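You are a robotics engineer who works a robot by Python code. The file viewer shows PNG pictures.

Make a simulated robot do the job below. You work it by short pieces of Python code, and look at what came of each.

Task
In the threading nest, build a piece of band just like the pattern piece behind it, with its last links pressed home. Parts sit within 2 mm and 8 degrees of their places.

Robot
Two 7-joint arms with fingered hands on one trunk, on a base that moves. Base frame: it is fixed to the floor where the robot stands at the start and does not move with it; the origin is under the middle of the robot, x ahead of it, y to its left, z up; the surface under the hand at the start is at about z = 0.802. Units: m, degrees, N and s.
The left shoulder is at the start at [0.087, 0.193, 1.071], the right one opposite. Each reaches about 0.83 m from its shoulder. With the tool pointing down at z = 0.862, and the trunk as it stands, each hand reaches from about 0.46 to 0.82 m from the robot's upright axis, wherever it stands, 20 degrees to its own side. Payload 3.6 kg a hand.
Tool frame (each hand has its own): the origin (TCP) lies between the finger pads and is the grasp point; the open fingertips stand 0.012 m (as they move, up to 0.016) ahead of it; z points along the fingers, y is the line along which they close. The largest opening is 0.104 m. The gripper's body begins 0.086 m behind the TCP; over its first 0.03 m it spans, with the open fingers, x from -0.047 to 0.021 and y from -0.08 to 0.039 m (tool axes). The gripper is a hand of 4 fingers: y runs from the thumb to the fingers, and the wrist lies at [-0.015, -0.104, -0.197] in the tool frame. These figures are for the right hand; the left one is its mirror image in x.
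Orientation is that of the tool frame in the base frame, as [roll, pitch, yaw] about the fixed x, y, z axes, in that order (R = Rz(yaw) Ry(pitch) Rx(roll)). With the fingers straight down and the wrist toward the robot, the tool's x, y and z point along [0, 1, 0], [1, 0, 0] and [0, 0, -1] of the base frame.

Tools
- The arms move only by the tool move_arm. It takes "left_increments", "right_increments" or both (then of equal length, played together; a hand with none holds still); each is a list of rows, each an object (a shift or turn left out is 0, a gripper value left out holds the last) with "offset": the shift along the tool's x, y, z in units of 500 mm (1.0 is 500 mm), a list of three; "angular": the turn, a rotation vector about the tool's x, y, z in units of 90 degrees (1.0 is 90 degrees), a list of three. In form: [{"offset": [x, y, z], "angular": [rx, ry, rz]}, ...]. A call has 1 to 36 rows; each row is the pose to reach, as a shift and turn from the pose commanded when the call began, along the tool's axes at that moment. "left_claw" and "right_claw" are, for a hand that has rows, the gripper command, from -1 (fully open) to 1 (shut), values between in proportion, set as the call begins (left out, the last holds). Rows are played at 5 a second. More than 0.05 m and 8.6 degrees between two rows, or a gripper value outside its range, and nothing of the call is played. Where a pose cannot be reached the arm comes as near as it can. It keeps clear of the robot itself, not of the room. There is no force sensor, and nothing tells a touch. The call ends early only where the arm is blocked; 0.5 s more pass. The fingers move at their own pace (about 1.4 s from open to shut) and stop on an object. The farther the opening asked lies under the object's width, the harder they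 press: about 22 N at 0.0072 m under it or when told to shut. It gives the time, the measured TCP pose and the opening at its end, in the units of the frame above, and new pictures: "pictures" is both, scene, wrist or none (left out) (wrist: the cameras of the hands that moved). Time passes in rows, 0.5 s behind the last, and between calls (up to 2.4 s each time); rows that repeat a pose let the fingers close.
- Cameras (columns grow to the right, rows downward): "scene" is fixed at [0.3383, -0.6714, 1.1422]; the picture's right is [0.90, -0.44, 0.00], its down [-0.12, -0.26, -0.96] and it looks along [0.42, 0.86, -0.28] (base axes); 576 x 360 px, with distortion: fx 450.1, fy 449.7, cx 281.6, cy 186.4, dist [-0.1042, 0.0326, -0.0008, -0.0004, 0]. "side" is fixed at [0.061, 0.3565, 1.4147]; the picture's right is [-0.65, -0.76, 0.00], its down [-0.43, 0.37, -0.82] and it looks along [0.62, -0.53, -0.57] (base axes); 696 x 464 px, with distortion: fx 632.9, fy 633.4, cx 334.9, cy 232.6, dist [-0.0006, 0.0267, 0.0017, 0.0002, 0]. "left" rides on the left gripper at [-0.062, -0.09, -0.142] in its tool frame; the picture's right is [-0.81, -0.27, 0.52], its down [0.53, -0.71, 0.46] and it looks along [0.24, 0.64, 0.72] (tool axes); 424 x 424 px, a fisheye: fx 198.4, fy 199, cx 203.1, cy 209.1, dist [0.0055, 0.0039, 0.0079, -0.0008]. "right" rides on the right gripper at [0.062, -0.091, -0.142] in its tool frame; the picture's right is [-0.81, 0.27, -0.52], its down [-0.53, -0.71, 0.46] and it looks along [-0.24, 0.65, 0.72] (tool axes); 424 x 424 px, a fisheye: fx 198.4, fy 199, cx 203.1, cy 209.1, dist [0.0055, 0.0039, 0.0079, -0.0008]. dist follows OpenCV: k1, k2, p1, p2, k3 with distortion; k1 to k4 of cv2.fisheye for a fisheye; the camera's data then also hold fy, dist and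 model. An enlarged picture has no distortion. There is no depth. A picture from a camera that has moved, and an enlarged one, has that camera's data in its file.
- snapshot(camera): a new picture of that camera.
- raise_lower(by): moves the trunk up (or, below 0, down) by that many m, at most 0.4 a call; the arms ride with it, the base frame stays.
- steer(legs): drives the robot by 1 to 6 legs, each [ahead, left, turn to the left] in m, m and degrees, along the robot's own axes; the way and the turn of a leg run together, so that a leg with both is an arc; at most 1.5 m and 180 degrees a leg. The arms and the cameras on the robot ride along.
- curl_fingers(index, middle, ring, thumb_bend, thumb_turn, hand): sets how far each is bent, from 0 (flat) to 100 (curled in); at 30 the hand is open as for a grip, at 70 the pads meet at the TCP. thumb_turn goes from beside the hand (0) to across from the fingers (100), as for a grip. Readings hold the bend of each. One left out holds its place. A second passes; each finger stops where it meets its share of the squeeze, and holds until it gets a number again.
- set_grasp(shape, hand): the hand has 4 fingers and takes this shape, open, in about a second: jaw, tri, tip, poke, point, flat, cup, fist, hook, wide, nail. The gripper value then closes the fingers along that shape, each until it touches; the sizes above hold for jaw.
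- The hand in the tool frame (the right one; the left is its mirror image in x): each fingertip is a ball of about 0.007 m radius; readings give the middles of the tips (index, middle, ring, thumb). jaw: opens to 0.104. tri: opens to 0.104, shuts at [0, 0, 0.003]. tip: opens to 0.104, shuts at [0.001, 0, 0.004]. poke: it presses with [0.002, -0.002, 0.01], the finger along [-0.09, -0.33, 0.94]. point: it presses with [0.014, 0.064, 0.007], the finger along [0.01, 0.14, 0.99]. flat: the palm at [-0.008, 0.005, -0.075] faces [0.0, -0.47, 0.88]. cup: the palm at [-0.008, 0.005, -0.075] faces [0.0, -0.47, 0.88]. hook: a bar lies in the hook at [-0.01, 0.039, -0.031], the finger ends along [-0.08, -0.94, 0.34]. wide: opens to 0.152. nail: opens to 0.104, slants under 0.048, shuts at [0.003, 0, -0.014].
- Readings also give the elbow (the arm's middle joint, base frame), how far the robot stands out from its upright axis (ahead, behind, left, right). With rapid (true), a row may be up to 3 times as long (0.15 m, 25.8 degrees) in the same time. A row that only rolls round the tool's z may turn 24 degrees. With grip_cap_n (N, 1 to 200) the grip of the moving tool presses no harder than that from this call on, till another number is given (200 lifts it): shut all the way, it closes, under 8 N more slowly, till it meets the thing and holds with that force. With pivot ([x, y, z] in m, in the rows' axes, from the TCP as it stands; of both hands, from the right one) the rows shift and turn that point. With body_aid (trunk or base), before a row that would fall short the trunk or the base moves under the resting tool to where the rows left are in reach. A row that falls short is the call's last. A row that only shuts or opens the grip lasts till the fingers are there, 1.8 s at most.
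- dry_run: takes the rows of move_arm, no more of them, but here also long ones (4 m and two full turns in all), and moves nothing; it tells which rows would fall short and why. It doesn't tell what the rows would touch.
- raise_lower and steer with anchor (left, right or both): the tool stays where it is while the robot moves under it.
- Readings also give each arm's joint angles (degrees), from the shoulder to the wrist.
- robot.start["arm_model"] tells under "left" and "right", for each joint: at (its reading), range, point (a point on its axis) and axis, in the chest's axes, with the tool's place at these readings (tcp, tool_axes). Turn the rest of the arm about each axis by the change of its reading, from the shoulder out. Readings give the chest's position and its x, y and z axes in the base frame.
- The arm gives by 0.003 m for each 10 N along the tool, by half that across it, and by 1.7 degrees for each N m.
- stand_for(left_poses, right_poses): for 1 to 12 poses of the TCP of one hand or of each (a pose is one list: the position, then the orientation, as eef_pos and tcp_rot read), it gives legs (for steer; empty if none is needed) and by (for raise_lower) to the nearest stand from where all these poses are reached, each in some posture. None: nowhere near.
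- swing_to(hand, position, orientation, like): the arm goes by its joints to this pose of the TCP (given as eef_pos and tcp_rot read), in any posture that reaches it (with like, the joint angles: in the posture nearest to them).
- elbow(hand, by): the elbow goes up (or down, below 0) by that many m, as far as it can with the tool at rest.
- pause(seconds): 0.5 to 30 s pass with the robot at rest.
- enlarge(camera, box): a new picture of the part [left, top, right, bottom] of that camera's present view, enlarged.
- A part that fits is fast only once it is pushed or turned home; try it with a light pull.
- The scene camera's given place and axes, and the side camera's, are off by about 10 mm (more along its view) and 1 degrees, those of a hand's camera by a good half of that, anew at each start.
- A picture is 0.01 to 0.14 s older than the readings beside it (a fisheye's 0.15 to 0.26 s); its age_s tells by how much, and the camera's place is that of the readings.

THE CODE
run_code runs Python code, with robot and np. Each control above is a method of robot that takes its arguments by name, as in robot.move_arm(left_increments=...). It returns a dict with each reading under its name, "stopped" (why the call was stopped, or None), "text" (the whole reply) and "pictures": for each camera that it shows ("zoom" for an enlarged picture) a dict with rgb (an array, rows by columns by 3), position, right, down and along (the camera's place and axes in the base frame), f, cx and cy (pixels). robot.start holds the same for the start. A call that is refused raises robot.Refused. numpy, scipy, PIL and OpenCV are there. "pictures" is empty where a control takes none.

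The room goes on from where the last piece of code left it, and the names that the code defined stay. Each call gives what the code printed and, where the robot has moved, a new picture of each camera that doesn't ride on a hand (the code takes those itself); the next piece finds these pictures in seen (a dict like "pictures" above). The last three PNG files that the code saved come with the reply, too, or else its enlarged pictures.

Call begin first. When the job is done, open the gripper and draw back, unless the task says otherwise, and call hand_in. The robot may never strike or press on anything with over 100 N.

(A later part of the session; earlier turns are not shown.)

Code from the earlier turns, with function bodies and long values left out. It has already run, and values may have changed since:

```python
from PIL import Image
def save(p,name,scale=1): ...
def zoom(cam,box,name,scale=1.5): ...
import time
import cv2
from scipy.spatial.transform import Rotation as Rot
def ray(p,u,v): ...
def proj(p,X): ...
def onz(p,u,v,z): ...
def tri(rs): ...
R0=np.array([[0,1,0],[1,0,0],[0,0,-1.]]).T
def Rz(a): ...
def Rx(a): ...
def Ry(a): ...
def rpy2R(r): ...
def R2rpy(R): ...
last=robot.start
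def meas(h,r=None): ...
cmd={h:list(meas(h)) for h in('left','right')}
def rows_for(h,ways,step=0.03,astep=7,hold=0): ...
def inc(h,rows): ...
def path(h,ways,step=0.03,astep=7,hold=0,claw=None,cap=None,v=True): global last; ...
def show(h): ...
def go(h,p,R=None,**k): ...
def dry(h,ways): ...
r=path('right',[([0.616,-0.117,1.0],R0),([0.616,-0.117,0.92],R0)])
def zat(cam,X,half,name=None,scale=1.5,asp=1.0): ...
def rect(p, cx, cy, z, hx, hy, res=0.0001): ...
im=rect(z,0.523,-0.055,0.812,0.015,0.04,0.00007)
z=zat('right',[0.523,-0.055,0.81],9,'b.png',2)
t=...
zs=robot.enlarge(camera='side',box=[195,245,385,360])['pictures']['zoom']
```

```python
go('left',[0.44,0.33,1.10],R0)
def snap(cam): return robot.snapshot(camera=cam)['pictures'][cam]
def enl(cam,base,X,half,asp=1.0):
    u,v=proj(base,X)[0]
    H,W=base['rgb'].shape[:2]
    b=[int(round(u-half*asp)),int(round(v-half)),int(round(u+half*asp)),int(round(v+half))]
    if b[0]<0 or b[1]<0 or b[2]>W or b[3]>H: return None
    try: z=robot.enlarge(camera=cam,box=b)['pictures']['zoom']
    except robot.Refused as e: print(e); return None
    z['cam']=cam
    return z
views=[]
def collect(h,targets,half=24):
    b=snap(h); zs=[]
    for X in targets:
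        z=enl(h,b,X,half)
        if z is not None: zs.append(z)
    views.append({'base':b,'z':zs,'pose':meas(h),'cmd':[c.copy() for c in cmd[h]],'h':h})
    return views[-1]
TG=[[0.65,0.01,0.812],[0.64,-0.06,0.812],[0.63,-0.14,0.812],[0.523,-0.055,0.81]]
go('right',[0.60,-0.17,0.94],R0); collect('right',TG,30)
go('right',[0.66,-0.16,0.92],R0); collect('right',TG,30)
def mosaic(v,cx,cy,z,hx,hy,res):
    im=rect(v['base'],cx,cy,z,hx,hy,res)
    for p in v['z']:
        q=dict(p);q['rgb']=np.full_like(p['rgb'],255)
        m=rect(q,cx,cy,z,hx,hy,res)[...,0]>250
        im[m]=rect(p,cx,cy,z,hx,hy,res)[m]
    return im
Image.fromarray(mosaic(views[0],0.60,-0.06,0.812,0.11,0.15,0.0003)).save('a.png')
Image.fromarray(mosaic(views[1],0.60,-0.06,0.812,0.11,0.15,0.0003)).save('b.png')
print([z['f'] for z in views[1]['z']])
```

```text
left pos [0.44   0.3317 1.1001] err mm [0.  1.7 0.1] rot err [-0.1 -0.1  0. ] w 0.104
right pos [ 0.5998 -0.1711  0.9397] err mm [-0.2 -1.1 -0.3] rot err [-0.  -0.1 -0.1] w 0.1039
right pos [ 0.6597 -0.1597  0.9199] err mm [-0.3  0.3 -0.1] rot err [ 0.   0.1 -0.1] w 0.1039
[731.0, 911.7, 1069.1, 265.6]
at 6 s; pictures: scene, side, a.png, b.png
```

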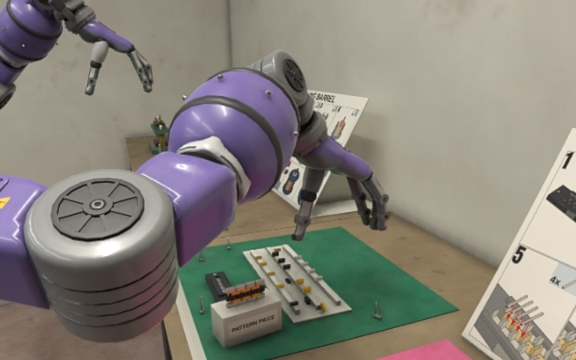

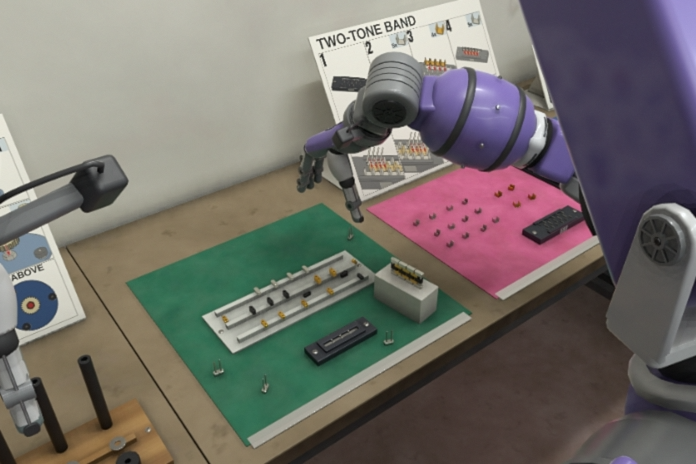

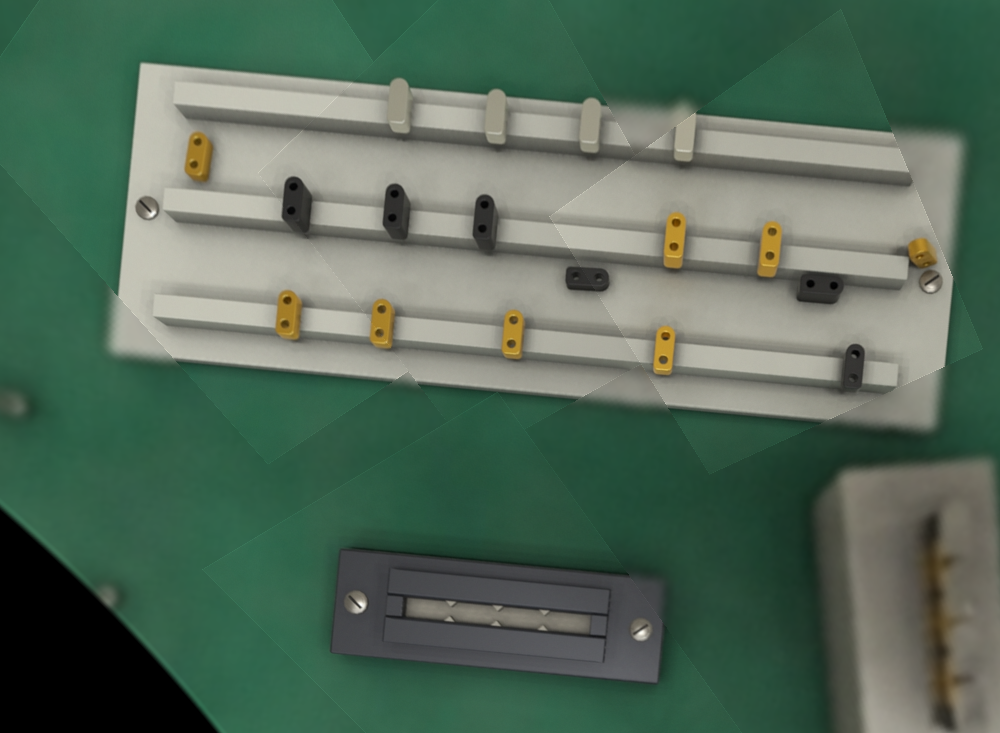

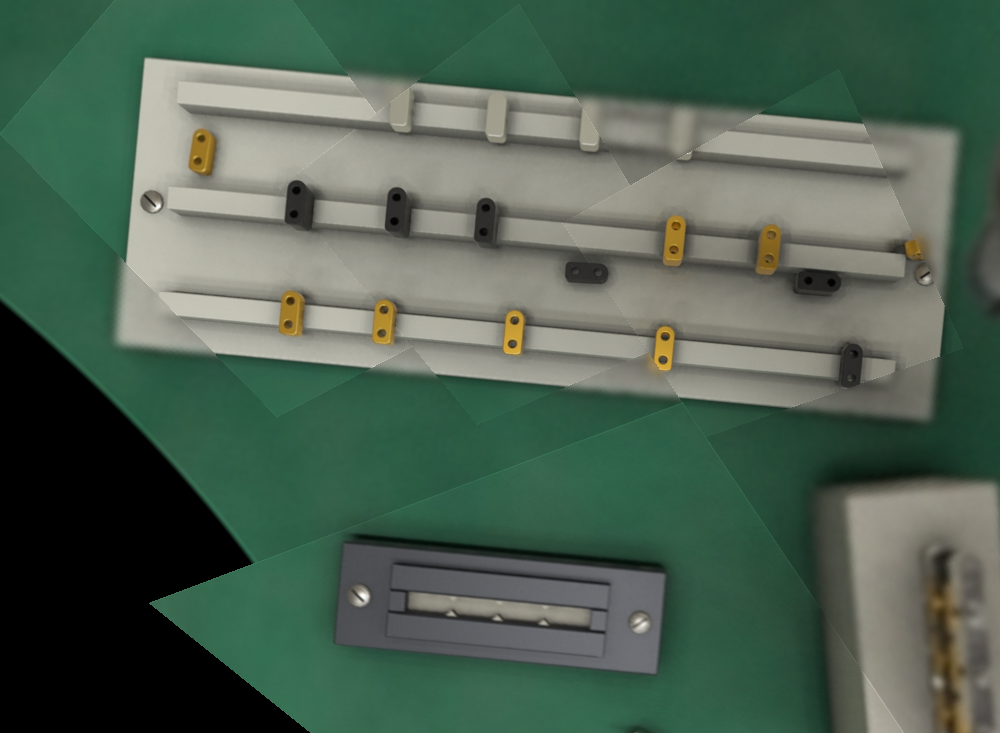

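```python
Hpx={'gF':([(198,142),(194,163)],[(202,139),(199,160)]),'b1':([(294,186),(292,208)],[(296,190),(294,212)]),'b2':([(395,194),(393,216)],[(396,197),(394,220)]),
'b3':([(486,204),(484,227)],[(486,208),(484,230)]),'G1':([(677,221),(675,245)],[(676,225),(674,248)]),'G2':([(773,231),(770,256)],[(771,235),(769,258)]),
'g1':([(288,300),(286,322)],[(291,300),(289,323)]),'g2':([(382,309),(379,332)],[(384,309),(382,332)]),'g3':([(514,320),(511,343)],[(515,320),(513,343)]),
'g4':([(665,336),(663,359)],[(665,336),(663,359)]),'kT':([(855,353),(852,378)],[(852,353),(850,376)]),'kF':([(598,276),(576,275)],[(598,273),(575,272)]),'bF':([(833,285),(810,284)],[(830,282),(808,281)]),
'sTL':([(147,207)],[(151,201)]),'sTR':([(930,281)],[(924,274)]),'sNL':([(355,602)],[(359,595)]),'sNR':([(640,629)],[(639,622)])}
P3={}
for k,(a,b) in Hpx.items():
    P3[k]=[]
    for pa,pb in zip(a,b):
        rs=[]
        for v,q in((views[0],pa),(views[1],pb)):
            X=np.array([0.71-q[1]*3e-4,0.09-q[0]*3e-4,0.812]);o=np.array(v['base']['position']);rs.append((o,(X-o)/np.linalg.norm(X-o)))
        P3[k].append(tri(rs)[0])
    print(k,np.mean(P3[k],0))
TG=[[0.655,0.02,0.81],[0.632,-0.012,0.812],[0.63,-0.06,0.812],[0.625,-0.118,0.812],[0.618,-0.165,0.81],[0.527,-0.03,0.806],[0.522,-0.085,0.806]]
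for P,R in [([0.62,-0.06,0.90],Rz(0)@R0),([0.60,-0.10,0.92],Rz(30)@R0),([0.60,-0.13,0.90],Rz(-45)@R0),([0.55,-0.13,0.92],Rz(-90)@R0),([0.58,-0.04,0.90],Rz(-90)@R0),([0.57,-0.08,0.92],Rz(-20)@Ry(-20)@R0),([0.60,-0.10,0.92],Rz(-20)@Rx(20)@R0)]:
    r=go('right',P,R)
    if r['stopped']: break
    v=collect('right',TG,22); print(len(v['z']),[int(z['f']) for z in v['z']])
v=views[2]
ims=[mosaic(v,*np.mean(P3[k],0),0.011,0.011,0.00006) for k in('g1','g2','b2')]
Image.fromarray(np.hstack(ims)).save('a.png')
```

```text
gF [0.6676 0.0337 0.8058]
b1 [ 0.648  -0.0004  0.8175]
b2 [ 0.6459 -0.0298  0.8171]
b3 [ 0.6428 -0.0564  0.8171]
G1 [ 0.6378 -0.1125  0.8166]
G2 [ 0.6352 -0.1407  0.8154]
g1 [0.6165 0.0033 0.8123]
g2 [ 0.6139 -0.0245  0.8119]
g3 [ 0.6105 -0.064   0.8122]
g4 [ 0.6058 -0.1092  0.812 ]
kT [ 0.601  -0.1662  0.8097]
kF [ 0.6293 -0.0858  0.8076]
bF [ 0.6268 -0.1572  0.8068]
sTL [0.6532 0.0513 0.8014]
sTR [ 0.6309 -0.1923  0.7994]
sNL [ 0.5301 -0.0142  0.8033]
sNR [ 0.5217 -0.1019  0.803 ]
right pos [ 0.6193 -0.06    0.8999] err mm [-0.7  0.  -0.1] rot err [-0.  -0.1 -0.1] w 0.1039
7 [1581, 1581, 1581, 1581, 1462, 1035, 1011]
right pos [ 0.5991 -0.1008  0.9195] err mm [-0.9 -0.8 -0.5] rot err [-0.16 -0.32  0.3 ] w 0.1039
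7 [1581, 1581, 1581, 1581, 1505, 1217, 1211]
right pos [ 0.6001 -0.1297  0.8996] err mm [ 0.1  0.3 -0.4] rot err [-0.14 -0.    0.  ] w 0.1039
7 [792, 996, 1356, 1581, 1581, 797, 1079]
right pos [ 0.5495 -0.1306  0.9199] err mm [-0.5 -0.6 -0.1] rot err [-0.  -0.2 -0. ] w 0.1039
7 [291, 756, 1058, 1405, 1581, 1011, 1376]
right pos [ 0.5797 -0.0406  0.8992] err mm [-0.3 -0.6 -0.8] rot err [-0.1  0.2  0. ] w 0.1039
7 [1143, 1433, 1581, 1581, 1581, 1577, 1581]
right pos [ 0.5699 -0.0801  0.9197] err mm [-0.1 -0.1 -0.3] rot err [0.03 0.09 0.4 ] w 0.1039
7 [1294, 1396, 1581, 1581, 1581, 1028, 1147]
right pos [ 0.6006 -0.1014  0.9191] err mm [ 0.6 -1.4 -0.9] rot err [-0.13 -0.05  0.07] w 0.1039
7 [1414, 1495, 1581, 1581, 1581, 1046, 1147]
at 18 s; pictures: scene, side, a.png
```

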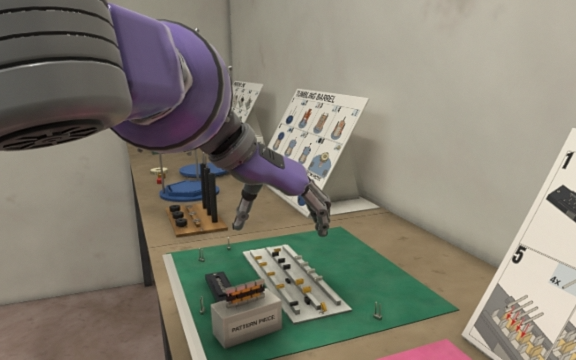

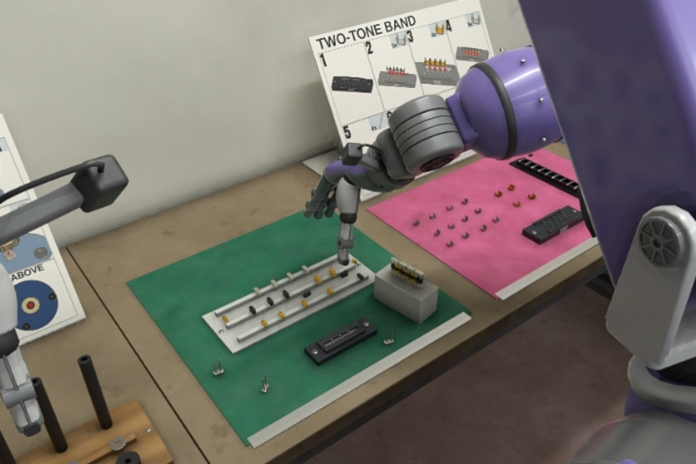

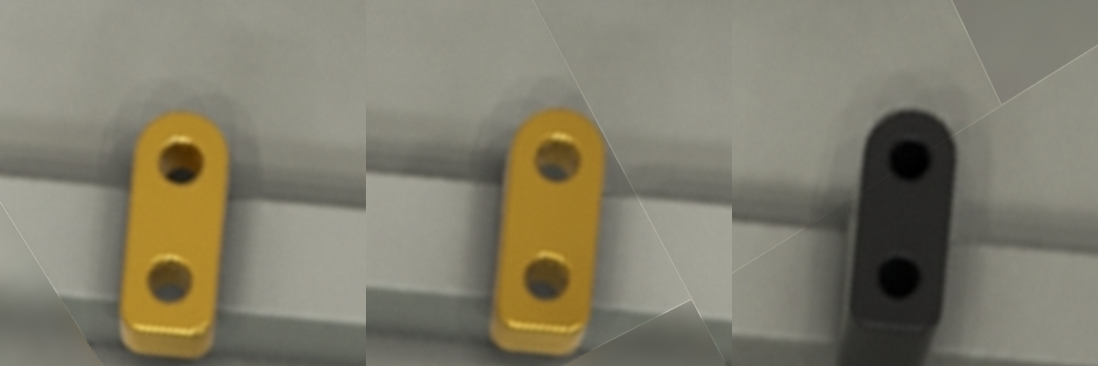

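```python
from scipy import ndimage as ndi
from scipy.optimize import least_squares
fixv={}
def fixed_views(cam,TG,half):
    b=robot.start['pictures'][cam]; zs=[]
    for X in TG:
        z=enl(cam,b,X,half,1.5)
        if z is not None: zs.append(z)
    return {'base':b,'z':zs,'h':cam}
fixv['side']=fixed_views('side',TG,38); fixv['scene']=fixed_views('scene',TG,30)
CAL={k:np.zeros(6) for k in('left','right','side','scene')}
def corr(p,d):
    q=dict(p);Rc=np.array([p['right'],p['down'],p['along']],float).T
    U,_,Vt=np.linalg.svd(Rc);Rc=U@Vt
    q['position']=np.array(p['position'])+Rc@d[:3]
    Rn=Rc@Rot.from_rotvec(d[3:]).as_matrix()
    q['right'],q['down'],q['along']=Rn.T
    return q
def best(zs,X,m=0.008):
    bb=None
    for p in zs:
        pts=proj(p,np.array(X)+np.array([[m,m,0],[m,-m,0],[-m,m,0],[-m,-m,0]]))
        H,W=p['rgb'].shape[:2]
        if pts.min()>0 and pts[:,0].max()<W and pts[:,1].max()<H and (bb is None or p['f']>bb['f']): bb=p
    return bb
def ringmap(im,rpx):
    g=np.log(im.astype(float).mean(2)+12)
    gx=ndi.gaussian_filter(g,1.5,order=(0,1));gy=ndi.gaussian_filter(g,1.5,order=(1,0))
    mag=np.hypot(gx,gy)+1e-6; w=np.minimum(mag,0.04)
    c2=(gx*gx-gy*gy)/mag**2*w; s2=2*gx*gy/mag**2*w
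    n=int(rpx+5);yy,xx=np.mgrid[-n:n+1,-n:n+1];rr=np.hypot(xx,yy)+1e-9
    k=np.exp(-(rr-rpx)**2/2/1.2**2);k/=k.sum()
    return cv2.filter2D(c2,-1,k*(xx*xx-yy*yy)/rr**2)+cv2.filter2D(s2,-1,k*2*xx*yy/rr**2)
def detect(p,pts,rad,search):
    c=np.mean(pts,0);res=0.00007;hw=search+0.0065
    im=rect(p,c[0],c[1],c[2],hw,hw,res);m=ringmap(im,rad/res)
    tot=0
    for q in pts: tot=tot+ndi.shift(m,((q[0]-c[0])/res,(q[1]-c[1])/res),order=1)
    tot/=len(pts)
    n=tot.shape[0];yy,xx=np.mgrid[:n,:n];t2=np.where(np.hypot(yy-hw/res,xx-hw/res)<search/res,tot,-1)
    i,j=np.unravel_index(t2.argmax(),t2.shape)
    di=0.5*(tot[i-1,j]-tot[i+1,j])/(tot[i-1,j]-2*tot[i,j]+tot[i+1,j]);dj=0.5*(tot[i,j-1]-tot[i,j+1])/(tot[i,j-1]-2*tot[i,j]+tot[i,j+1])
    X=np.array([c[0]+hw-(i+np.clip(di,-1,1))*res,c[1]+hw-(j+np.clip(dj,-1,1))*res,c[2]])
    return X,tot[i,j],im,(j,i)
FE={}
for k,v in P3.items():
    if k[0]=='s': continue
    d=v[0]-v[1];d[2]=0;d/=np.linalg.norm(d)
    FE[k]={'c':np.mean(v,0),'d':d}
for k in('sTL','sTR','sNL','sNR'): FE[k]={'c':P3[k][0],'d':None}
def fpts(k):
    f=FE[k]; return [f['c']] if f['d'] is None else [f['c']+0.0035*f['d'],f['c']-0.0035*f['d']]
def observe(v,search,sheet=None):
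    obs={}
    for k in FE:
        zs=[dict(corr(z,v.get('d',CAL[v['h']])),raw=z) for z in v['z']]
        p=best(zs,FE[k]['c'])
        if p is None or p['f']<700: continue
        X,s,im,ij=detect(p,fpts(k),0.00125 if k[0]!='s' else 0.0033,search)
        obs[k]=(p['raw'],proj(p,X)[0],s,X-FE[k]['c'])
    return obs
for v in views:
    v['obs']=observe(v,0.005)
    print(' '.join('%s:%.1f,%.1f(%d)'%(k,o[3][0]*1e3,o[3][1]*1e3,o[2]*1e3) for k,o in v['obs'].items()))
Image.fromarray(mosaic(fixv['side'],0.60,-0.06,0.812,0.11,0.15,0.0003)).save('a.png')
Image.fromarray(mosaic(fixv['scene'],0.60,-0.06,0.812,0.11,0.15,0.0003)).save('b.png')
```

```text
gF:0.0,0.8(35) b1:-0.3,0.6(38) b2:-0.1,0.4(35) b3:-0.2,0.6(38) G1:-0.3,0.2(38) G2:0.2,-0.0(37) g1:-0.2,0.8(26) g2:-0.1,0.5(36) g3:-0.0,0.4(38) kT:0.1,-0.5(22) kF:-0.2,-0.1(20) bF:0.2,-0.3(37) sTL:0.2,0.9(30)
gF:-0.1,-0.3(35) b1:-0.3,-0.2(39) b2:-0.1,-0.1(36) b3:-0.1,0.3(36) G1:-0.3,0.4(35) G2:-0.0,0.5(20) g1:-0.3,-0.0(28) g2:-0.2,-0.2(37) g3:-0.1,0.0(37) kF:0.5,0.1(25) bF:0.0,0.1(35) sTL:-0.0,-0.4(32)
gF:-2.0,1.3(37) b1:-2.4,1.2(38) b3:-2.2,0.7(38) G1:-2.2,-0.1(38) G2:-2.2,-4.5(4) g3:-2.1,-0.3(35) g4:1.5,0.5(7) kT:-2.0,-3.2(33) kF:-2.3,0.6(29) bF:-1.9,-1.8(21) sTR:-2.0,-3.3(27) sNL:-2.4,-1.5(27) sNR:-3.2,-3.4(26)
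gF:0.7,4.8(35) b1:0.8,3.7(38) b2:1.8,3.1(37) b3:2.4,3.0(35) G1:3.7,2.0(38) G2:4.8,1.4(34) g1:0.8,3.0(35) g2:1.7,2.3(35) g3:2.6,1.8(34) g4:3.7,1.0(36) kT:-4.4,1.6(5) kF:2.9,1.7(20) bF:-1.5,-0.2(8) sTL:0.4,4.5(27) sTR:0.1,-2.8(8) sNL:1.0,0.2(27) sNR:3.1,-1.9(28)
gF:-3.0,-0.9(37) b1:-3.8,-1.2(32) b2:-3.9,-2.0(27) b3:-4.1,-2.3(30) G1:2.1,-4.0(19) G2:2.1,-4.5(11) g1:-4.5,-1.5(23) g2:-4.5,-2.3(24) g3:2.1,-3.6(13) g4:1.7,-4.4(18) kT:1.0,-2.6(8) bF:1.5,4.3(20) sTR:-2.4,1.0(13) sNL:-0.3,0.2(8) sNR:-3.9,1.1(6)
b1:-4.8,-1.6(3) b2:-4.5,-0.9(2) b3:-4.4,-0.3(3) G1:4.7,-1.6(2) g1:-4.0,0.6(9) g3:-3.9,2.5(7) g4:-5.0,0.2(3) kT:-4.5,0.7(0) kF:-2.9,-4.0(5) bF:-4.1,-0.0(3) sTR:-3.9,-2.4(6) sNL:2.9,3.4(11) sNR:-4.2,-2.6(8)
b3:-4.8,1.1(5) G1:-3.6,-3.4(3) G2:-2.0,0.8(3) g1:-4.4,-2.4(6) g3:-4.1,2.5(5) g4:-2.8,-0.3(2) kT:-3.3,2.7(3) kF:0.1,-0.8(6) bF:-4.1,1.2(8) sTR:-2.0,-3.3(6) sNL:-1.0,-1.3(9) sNR:3.2,0.1(12)
gF:-4.7,-1.7(22) b1:-4.5,-2.4(33) b2:-3.1,-3.4(37) b3:-2.2,-3.7(35) G1:-0.1,-4.9(22) G2:-0.4,0.8(5) g1:2.9,-4.0(12) g2:-4.5,0.2(5) g3:-3.5,2.2(5) g4:-2.0,-3.3(7) kT:-0.7,4.4(6) kF:-1.9,-4.0(32) bF:2.5,-1.2(17) sTR:3.8,1.4(13) sNL:1.5,-4.5(5) sNR:0.9,0.1(17)
gF:-4.0,-0.0(37) b1:-4.2,0.1(39) b2:-4.0,0.0(36) b3:-4.0,0.4(37) G1:-4.1,0.5(38) G2:-3.7,0.4(38) g1:-3.8,-0.0(27) g2:-3.7,-0.3(37) g3:-3.6,0.0(37) g4:-3.6,0.0(35) kT:3.1,-2.3(2) kF:-3.9,0.3(21) bF:-2.1,-1.7(4) sTR:3.9,0.7(0) sNL:-2.8,-1.0(30) sNR:-2.9,-1.0(29)
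at 18 s; pictures: a.png, b.png
```

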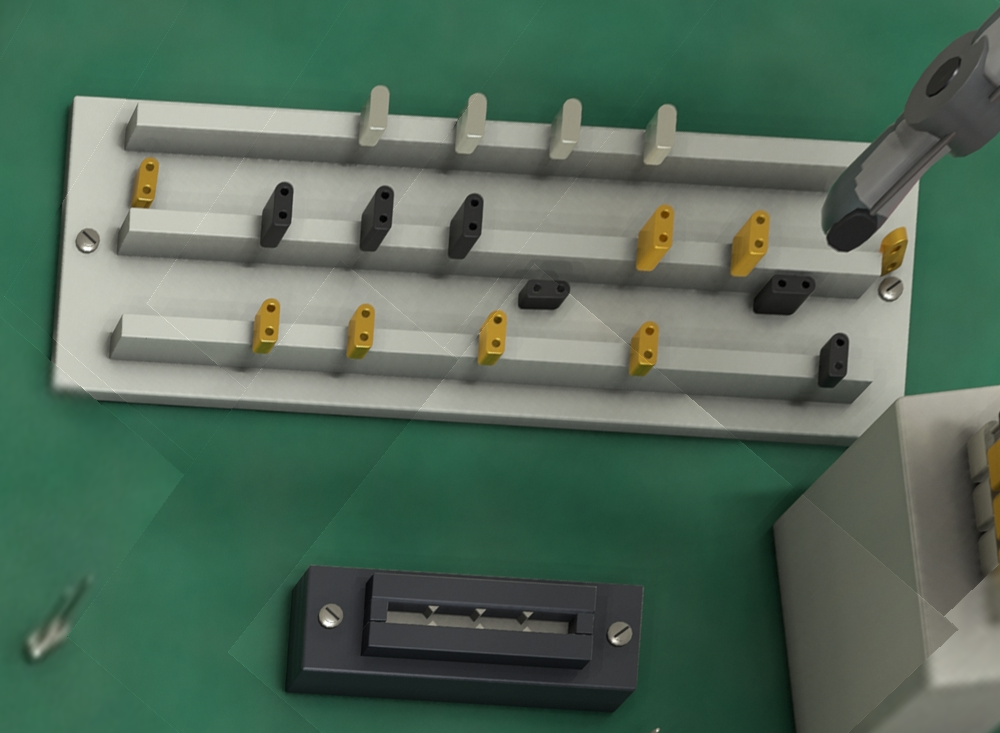

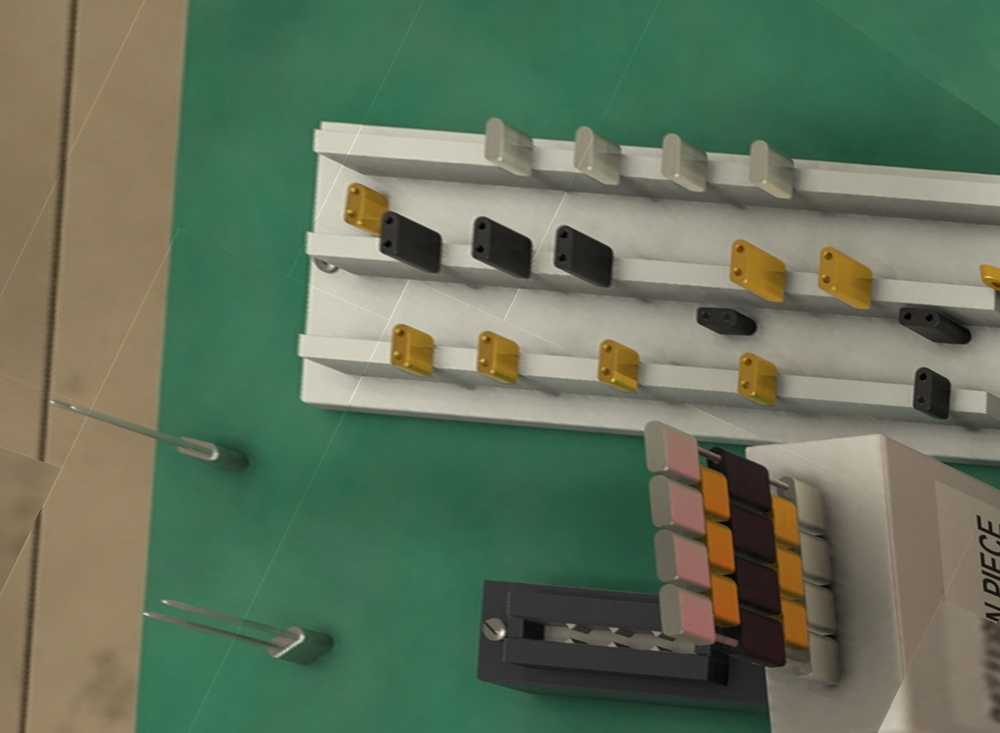

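```python
def pproj(p,X):
    X=np.atleast_2d(X)-p['position'];c=X@np.array([p['right'],p['down'],p['along']]).T
    return c[:,:2]/c[:,2:]*p['f']+np.array([p['cx'],p['cy']])
def tcp_pert(p,tcp,e):
    q=dict(p);Rr=Rot.from_rotvec(e[3:]).as_matrix()
    q['position']=tcp+e[:3]+Rr@(np.array(p['position'])-tcp)
    for a in('right','down','along'): q[a]=Rr@np.array(p[a])
    return q
def BA(allv,thr=0.022,sp=0.0004,sr=0.002,verbose=True):
    keys=list(FE);cams=sorted({v['h'] for v in allv});hv=[v for v in allv if v['h'] in('left','right')]
    x0=np.concatenate([FE[k]['c'] for k in keys]+[CAL[c] for c in cams]+[np.zeros(6) for v in hv])
    nk=3*len(keys);nc=6*len(cams)
    def res(x,det=False):
        out=[];dd=[]
        for v in allv:
            d=x[nk+6*cams.index(v['h']):][:6]
            e=None
            for i,w in enumerate(hv):
                if w is v: e=x[nk+nc+6*i:][:6]
            o=[(k,o) for k,o in v['obs'].items() if o[2]>thr]
            if not o: dd.append(np.zeros(1));continue
            p=corr(o[0][1][0],d)
            if e is not None: p=tcp_pert(p,v['pose'][0],e)
            X=np.array([x[3*keys.index(k):][:3] for k,_ in o])-p['position']
            c=X@np.array([p['right'],p['down'],p['along']]).T
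            n=np.array([(q[1]-[q[0]['cx'],q[0]['cy']])/q[0]['f'] for _,q in o])
            r=((c[:,:2]/c[:,2:]-n)*c[:,2:]).ravel()/0.0001
            out.append(r);dd.append(r*0.1)
        if det: return dd
        out.append(x[nk:nk+nc]/np.tile([.007]*3+[.015]*3,len(cams)))
        out.append(x[nk+nc:]/np.tile([sp]*3+[sr]*3,len(hv)))
        out.append((x[:nk]-x0[:nk])/0.02)
        return np.concatenate(out)
    s=least_squares(res,x0,loss='soft_l1',f_scale=2.0,x_scale=0.001,max_nfev=40)
    x=s.x
    for i,k in enumerate(keys): FE[k]['c']=x[3*i:3*i+3]
    for i,c in enumerate(cams): CAL[c]=x[nk+6*i:][:6]
    for i,v in enumerate(hv): v['e']=x[nk+nc+6*i:][:6]
    if verbose:
        for c in cams: print(c,np.round(CAL[c][:3]*1e3,2),np.round(np.degrees(CAL[c][3:]),2))
        for v,d in zip(allv,res(x,True)):
            s_=' '
            if 'e' in v: s_='e %s %s  meas+e-cmd %s'%(np.round(v['e'][:3]*1e3,2),np.round(np.degrees(v['e'][3:]),2),np.round((v['pose'][0]+v['e'][:3]-v['cmd'][0])*1e3,2))
            print(v['h'],len(d)//2,'rms %.3f'%np.sqrt(np.mean(d**2)),s_)
for it,sr_ in enumerate((0.004,0.003,0.0015)):
    BA(views,0.028 if it==0 else 0.024,verbose=it==2)
    for v in views: v['obs']=observe(v,sr_)
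man={'side':{'g1':(270,314),'g4':(649,342),'b1':(284,202),'G2':(761,231),'sNL':(330,615),'sNR':(620,633),'sTL':(87,240),'sTR':(890,289)},
     'scene':{'g1':(400,343),'g4':(747,372),'b1':(389,233),'G2':(828,269),'sNL':(494,629),'gF':(354,201),'kT':(924,387)}}
for c,m in man.items():
    b=fixv[c]['z'][0]
    fixv[c]['obs']={k:(b,proj(b,[0.71-q[1]*3e-4,0.09-q[0]*3e-4,0.812])[0],1,0) for k,q in m.items()}
allv=views+[fixv['side'],fixv['scene']]
BA(allv,verbose=False)
for v in allv: v['obs']=observe(v,0.0015)
BA(allv)
for k in FE: print(k,FE[k]['c'])
```

```text
right [-2.86 -1.36 -6.67] [ 0.28 -0.6  -0.28]
right 12 rms 0.029 e [ 0.24 -0.71 -0.05] [-0.06 -0.09  0.13]  meas+e-cmd [ 0.04 -1.81 -0.35]
right 11 rms 0.048 e [-0.59 -0.28  1.64] [0.11 0.1  0.08]  meas+e-cmd [-0.89  0.02  1.54]
right 10 rms 0.051 e [ 0.78 -0.9   0.33] [ 0.   -0.11  0.1 ]  meas+e-cmd [ 0.08 -0.9   0.23]
right 13 rms 0.027 e [ 0.02  1.09 -1.24] [-0.03  0.05 -1.28]  meas+e-cmd [-0.88  0.29 -1.74]
right 12 rms 0.032 e [-1.3   0.41 -1.91] [-0.07  0.14  0.49]  meas+e-cmd [-1.2   0.71 -2.31]
right 1 rms 0.029 e [ 1.08 -0.1  -0.04] [-0.02 -0.1  -0.17]  meas+e-cmd [ 0.58 -0.7  -0.14]
right 10 rms 0.032 e [-0.39 -0.11 -0.27] [-0.08  0.06  0.11]  meas+e-cmd [-0.69 -0.71 -1.07]
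right 9 rms 0.032 e [0.35 1.9  0.18] [ 0.51 -0.06 -1.49]  meas+e-cmd [ 0.25  1.8  -0.12]
right 12 rms 0.028 e [-0.28 -0.15  0.75] [-0.04  0.09  0.1 ]  meas+e-cmd [ 0.32 -1.55 -0.15]
right [-2.19 -1.03 -5.65] [ 0.39 -0.7  -0.37]
scene [-2.09 -7.4   3.7 ] [ 0.99 -0.81 -0.27]
side [ 7.07 -3.18 -4.85] [-0.08 -0.16  0.87]
right 12 rms 0.031 e [ 0.46 -0.44 -0.16] [-0.12 -0.11  0.11]  meas+e-cmd [ 0.26 -1.54 -0.46]
right 11 rms 0.082 e [-0.52  0.01  1.57] [0.09 0.12 0.06]  meas+e-cmd [-0.82  0.31  1.47]
right 10 rms 0.034 e [ 0.81 -1.08  0.32] [-0.02 -0.03  0.03]  meas+e-cmd [ 0.11 -1.08  0.22]
right 9 rms 0.052 e [-0.01  0.48 -1.19] [ 0.03  0.01 -1.15]  meas+e-cmd [-0.91 -0.32 -1.69]
right 2 rms 0.113 e [-1.08  0.26 -0.77] [0.04 0.01 0.17]  meas+e-cmd [-0.98  0.56 -1.17]
right 0 rms 0.000 e [ 0.  0. -0.] [ 0.  0. -0.]  meas+e-cmd [-0.5 -0.6 -0.1]
right 10 rms 0.041 e [ 0.28 -0.21 -0.29] [-0.14  0.01  0.08]  meas+e-cmd [-0.02 -0.81 -1.09]
right 3 rms 0.281 e [0.03 0.82 0.01] [ 0.32 -0.04 -0.25]  meas+e-cmd [-0.07  0.72 -0.29]
right 12 rms 0.045 e [-0.16 -0.02  0.88] [-0.09  0.11  0.08]  meas+e-cmd [ 0.44 -1.42 -0.02]
side 17 rms 0.043  
scene 9 rms 0.083  
gF [0.661  0.0408 0.8108]
b1 [0.6417 0.0064 0.8219]
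b2 [ 0.6399 -0.0233  0.8221]
b3 [ 0.6371 -0.0497  0.8223]
G1 [ 0.6325 -0.1057  0.8224]
G2 [ 0.6302 -0.1337  0.8225]
g1 [0.6097 0.009  0.8189]
g2 [ 0.6074 -0.0191  0.8189]
g3 [ 0.6048 -0.0582  0.8189]
g4 [ 0.6006 -0.1032  0.8191]
kT [ 0.596  -0.1592  0.8193]
kF [ 0.6247 -0.0795  0.8111]
bF [ 0.622  -0.1501  0.8145]
sTL [0.6459 0.0575 0.8075]
sTR [ 0.6262 -0.185   0.8079]
sNL [ 0.5246 -0.0113  0.8135]
sNR [ 0.5175 -0.0975  0.8139]
at 18 s; pictures: none, as the robot has not moved
```

```python
def vcorr(v,z):
    p=corr(z,CAL[v['h']])
    if 'e' in v: p=tcp_pert(p,v['pose'][0],v['e'])
    p['raw']=z
    return p
def observe(v,search,keys=None):
    obs={}; zs=[vcorr(v,z) for z in v['z']]
    for k in keys or FE:
        p=best(zs,FE[k]['c'])
        if p is None or p['f']<700: continue
        X,s,im,ij=detect(p,fpts(k),0.00125 if k[0]!='s' else 0.0033,search)
        obs[k]=(p['raw'],proj(p,X)[0],s,X-FE[k]['c'])
    return obs
for v in allv: v['obs']=observe(v,0.005 if v['h']=='right' else 0.001)
BA(allv,0.026,0.0012,0.012,verbose=False)
for v in allv: v['obs']=observe(v,0.001)
BA(allv,0.02,0.0012,0.012)
for k in FE: print(k,FE[k]['c'])
```

```text
right [-4.18 -1.38 -4.5 ] [ 0.14 -0.52 -0.16]
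scene [-4.4  -6.93  6.67] [ 0.92 -0.65 -0.06]
side [ 3.75 -2.56 -1.3 ] [-0.14  0.04  0.98]
right 13 rms 0.018 e [ 0.18 -0.48 -0.5 ] [-0.03 -0.15  0.25]  meas+e-cmd [-0.02 -1.58 -0.8 ]
right 12 rms 0.060 e [-0.9  -0.18  1.55] [0.1  0.19 0.18]  meas+e-cmd [-1.2   0.12  1.45]
right 11 rms 0.060 e [ 0.7  -1.57  0.29] [ 0.05 -0.16  0.22]  meas+e-cmd [-0.   -1.57  0.19]
right 14 rms 0.041 e [ 0.52  0.98 -1.31] [-0.04  0.13 -1.19]  meas+e-cmd [-0.38  0.18 -1.81]
right 13 rms 0.045 e [-1.65  0.65 -1.88] [-0.13  0.21  0.58]  meas+e-cmd [-1.55  0.95 -2.28]
right 10 rms 0.076 e [ 2.39 -0.91  1.86] [ 0.01 -0.51  0.76]  meas+e-cmd [ 1.89 -1.51  1.76]
right 11 rms 0.033 e [-0.85  0.09 -0.74] [-0.35  0.02  0.21]  meas+e-cmd [-1.15 -0.51 -1.54]
right 15 rms 0.052 e [0.32 2.17 0.1 ] [ 0.29  0.1  -1.57]  meas+e-cmd [ 0.22  2.07 -0.2 ]
right 13 rms 0.029 e [-0.29 -0.61  0.47] [-0.11  0.19  0.17]  meas+e-cmd [ 0.31 -2.01 -0.43]
side 17 rms 0.029  
scene 9 rms 0.105  
gF [0.6607 0.0407 0.8099]
b1 [0.6415 0.0066 0.8209]
b2 [ 0.6396 -0.023   0.8211]
b3 [ 0.6367 -0.0492  0.8212]
G1 [ 0.6319 -0.105   0.8213]
G2 [ 0.6295 -0.1329  0.8214]
g1 [0.6095 0.0093 0.818 ]
g2 [ 0.6072 -0.0186  0.818 ]
g3 [ 0.6043 -0.0576  0.8181]
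g4 [ 0.6    -0.1024  0.8181]
kT [ 0.5952 -0.1582  0.8184]
kF [ 0.6243 -0.0789  0.8102]
bF [ 0.6211 -0.1493  0.8135]
sTL [0.6458 0.0575 0.8066]
sTR [ 0.6253 -0.184   0.807 ]
sNL [ 0.5246 -0.0105  0.8129]
sNR [ 0.5173 -0.0965  0.8129]
at 18 s; pictures: none, as the robot has not moved
```

```python
grp=[['b1','b2','b3','G1','G2'],['g1','g2','g3','g4','kT'],['gF','kF'],['sTL','sTR'],['sNL','sNR'],['bF']]
A=[];b=[]
for k in sum(grp,[]):
    row=[FE[k]['c'][0]-0.6,FE[k]['c'][1]+0.05]+[0]*6  # z0, rail, thickdiff, screwT, screwN
    row[2]=1 if k[0]!='s' else 0
    row[3]=1 if k in grp[0]+grp[1] else 0
    row[4]=1 if k in grp[0]+grp[5] else 0
    row[5]=1 if k in grp[3] else 0; row[6]=1 if k in grp[4] else 0
    A.append(row[:7]);b.append(FE[k]['c'][2])
s=np.linalg.lstsq(np.array(A),np.array(b),rcond=None)[0];print(s,np.round((np.array(A)@s-b)*1e3,2))
Rl=Rot.from_rotvec([-s[1],s[0],0]).as_matrix();c0=np.array([0.6,-0.05,0.815])
for k in FE: FE[k]['c']=c0+Rl@(FE[k]['c']-c0)
def repose(p,Rl,c0):
    return tcp_pert(p,c0,np.r_[0,0,0,Rot.from_matrix(Rl).as_rotvec()])
for c in('side','scene'):
    raw=fixv[c]['z'][0];p=repose(corr(raw,CAL[c]),Rl,c0);p0=corr(raw,np.zeros(6))
    Rc=np.array([p0['right'],p0['down'],p0['along']]).T;Rn=np.array([p['right'],p['down'],p['along']]).T
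    CAL[c]=np.r_[Rc.T@(p['position']-p0['position']),Rot.from_matrix(Rc.T@Rn).as_rotvec()]
for v in views:
    t=v['pose'][0];e=v['e'];v['e']=np.r_[c0+Rl@(t+e[:3]-c0)-t,Rot.from_matrix(Rl@Rot.from_rotvec(e[3:]).as_matrix()).as_rotvec()]
for k in FE: print(k,FE[k]['c'],end='; ')
go('right',[0.522,-0.053,0.92],Rz(-5)@R0)
last=robot.set_grasp(shape='tip',hand='right');print(last['right_fingertips'],last['right_bend'],last['right_gripper_width'])
path('right',[([0.522,-0.053,0.86],None)],claw=0.85,hold=6);print(last['right_fingertips'],last['right_bend'],last['right_gripper_width'])
def fz(cam,X,half,asp=1.5):
    b=corr(robot.start['pictures'][cam],CAL[cam]);z=enl(cam,b,X,half,asp);p=corr(z,CAL[cam]);p['raw']=z;return p
def hz(h,X,half):
    b=corr(snap(h),CAL[h]);z=enl(h,b,X,half);p=corr(z,CAL[h]);p['raw']=z;return p
X=[0.522,-0.053,0.85]
save(fz('side',X,50),'a.png',1.3);save(fz('scene',X,40),'b.png',1.5);save(hz('right',X,50),'c.png',2)
```

```text
[-0.002  -0.0019  0.8102  0.0079  0.0032  0.8068  0.8128] [ 0.09  0.04 -0.05 -0.02 -0.07 -0.03  0.03 -0.    0.08 -0.08  0.   -0.   -0.04  0.04 -0.08  0.08  0.  ]
gF [0.6607 0.0407 0.8102]; b1 [0.6414 0.0066 0.8211]; b2 [ 0.6396 -0.023   0.8212]; b3 [ 0.6366 -0.0492  0.8213]; G1 [ 0.6319 -0.105   0.8213]; G2 [ 0.6295 -0.1329  0.8213]; g1 [0.6095 0.0093 0.8181]; g2 [ 0.6072 -0.0186  0.818 ]; g3 [ 0.6043 -0.0576  0.8181]; g4 [ 0.6    -0.1024  0.818 ]; kT [ 0.5952 -0.1582  0.8182]; kF [ 0.6243 -0.0789  0.8102]; bF [ 0.6211 -0.1493  0.8133]; sTL [0.6458 0.0575 0.8069]; sTR [ 0.6253 -0.1839  0.8068]; sNL [ 0.5246 -0.0105  0.8128]; sNR [ 0.5173 -0.0964  0.8127]; right pos [ 0.5213 -0.0528  0.9188] err mm [-0.7  0.2 -1.2] rot err [-0.1   0.01 -0.1 ] w 0.1039
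[[-0.0006, 0.0572, 0.0034], [-0.0091, -0.0039, -0.0422], [-0.0253, -0.0072, -0.0517], [0.0001, -0.0593, 0.0013]] [31.0, 90.0, 93.0, 30.0, 97.0] 0.0988
right pos [ 0.5212 -0.0517  0.8592] err mm [-0.8  1.3 -0.8] rot err [ 0.12  0.19 -0.3 ] w 0.0097
[[0.0024, 0.0046, 0.0014], [-0.0088, -0.0045, -0.0477], [-0.0252, -0.0072, -0.0569], [0.001, -0.0081, 0.0009]] [71.0, 94.0, 96.0, 65.0, 100.0] 0.0097
at 22 s; pictures: scene, side, a.png, b.png, c.png
```

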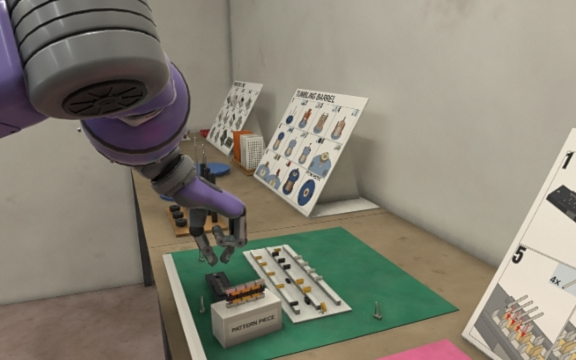

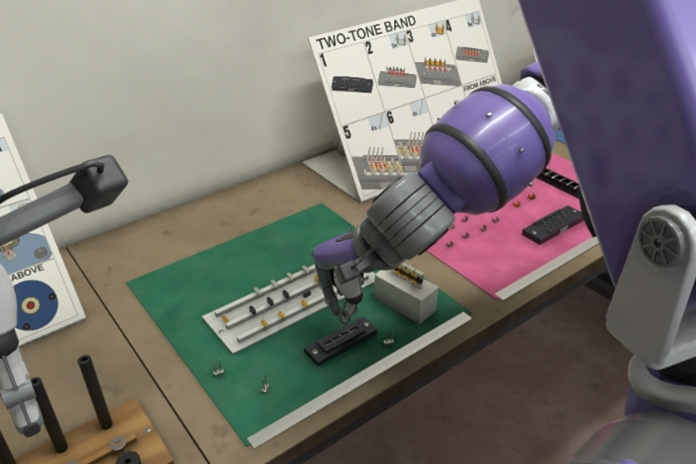

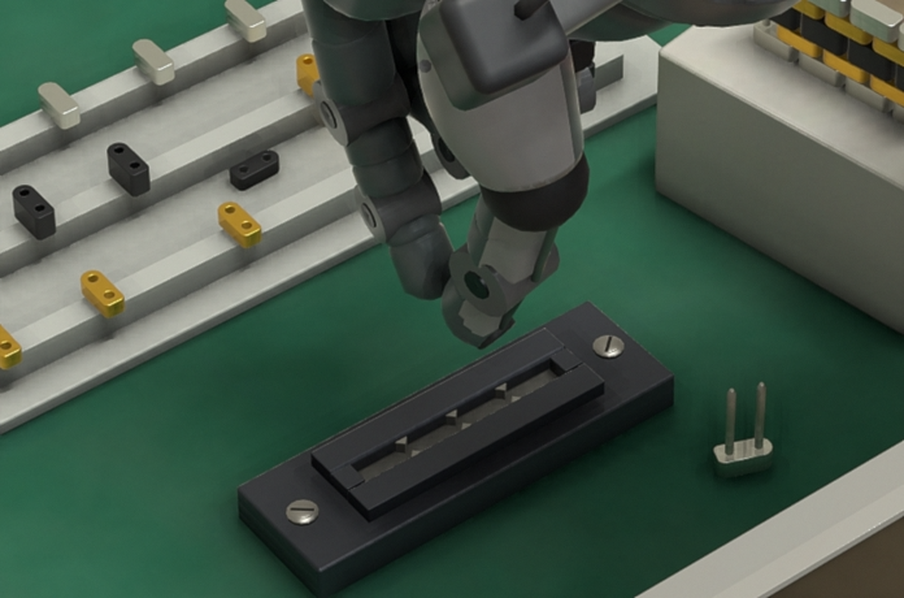

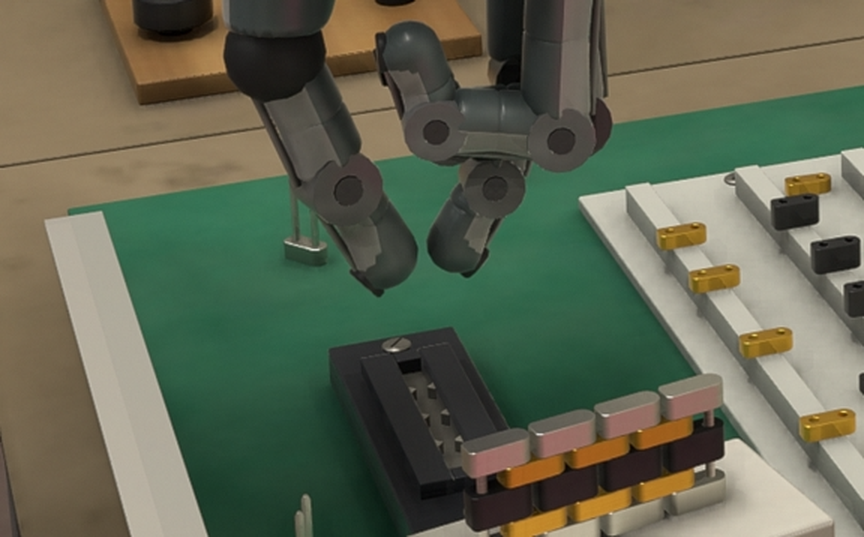

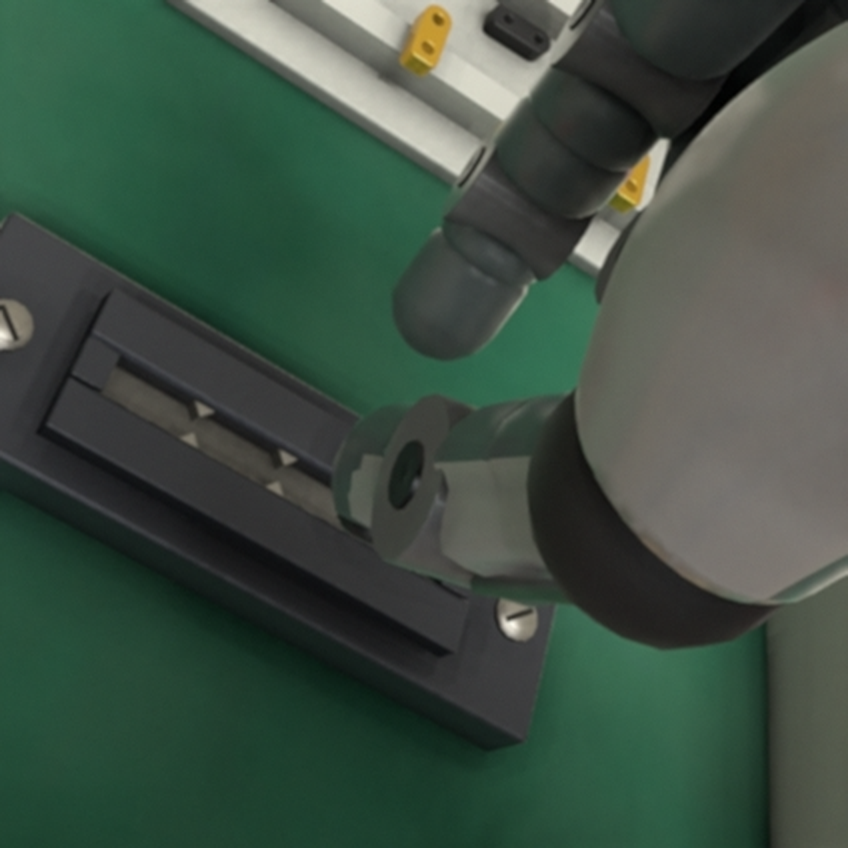

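```python
ims=[];ims2=[]
def rec():
    print(last['right_fingertips'][0],last['right_fingertips'][3],last['right_bend'],last['right_gripper_width'])
    X=meas('right')[0]+[0,0,0.008]
    ims.append(fz('scene',X,24,1.0)['rgb']); ims2.append(hz('right',X,26)['rgb'])
rec()
last=robot.set_grasp(shape='nail',hand='right');print(last['right_fingertips'],last['right_bend'],last['right_gripper_width'])
for c in(0.68,0.88,1.0):
    path('right',[([0.522,-0.053,0.86],None)],claw=c,hold=8,cap=5);rec()
print(ims[0].shape)
Image.fromarray(np.hstack([i[:,i.shape[1]//2-180:i.shape[1]//2+180] for i in ims])).save('a.png');Image.fromarray(np.hstack(ims2)).save('b.png')
```

```text
[0.0024, 0.0046, 0.0014] [0.001, -0.0081, 0.0009] [71.0, 94.0, 96.0, 65.0, 100.0] 0.0097
[[-0.0001, 0.0566, 0.0026], [-0.0097, -0.0045, -0.0473], [-0.0244, -0.0077, -0.0545], [0.0002, -0.0583, 0.0019]] [31.0, 93.0, 95.0, 34.0, 98.0] 0.0965
right pos [ 0.5212 -0.0517  0.8591] err mm [-0.8  1.3 -0.9] rot err [0.12 0.19 0.  ] w 0.0164
[0.0029, 0.0161, -0.0127] [0.0019, -0.0168, -0.0143] [72.0, 93.0, 95.0, 50.0, 100.0] 0.0164
right pos [ 0.5212 -0.0517  0.8591] err mm [-0.8  1.3 -0.9] rot err [0.12 0.19 0.  ] w 0.0062
[0.004, 0.0105, -0.0131] [0.003, -0.0116, -0.0145] [74.0, 93.0, 95.0, 50.0, 100.0] 0.0062
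right pos [ 0.5212 -0.0517  0.8591] err mm [-0.8  1.3 -0.9] rot err [0.12 0.19 0.  ] w 0.0002
[0.005, 0.0047, -0.0135] [0.002, -0.006, -0.0159] [76.0, 100.0, 100.0, 52.0, 100.0] 0.0002
(358, 576, 3)
at 33 s; pictures: scene, side, a.png, b.png
```

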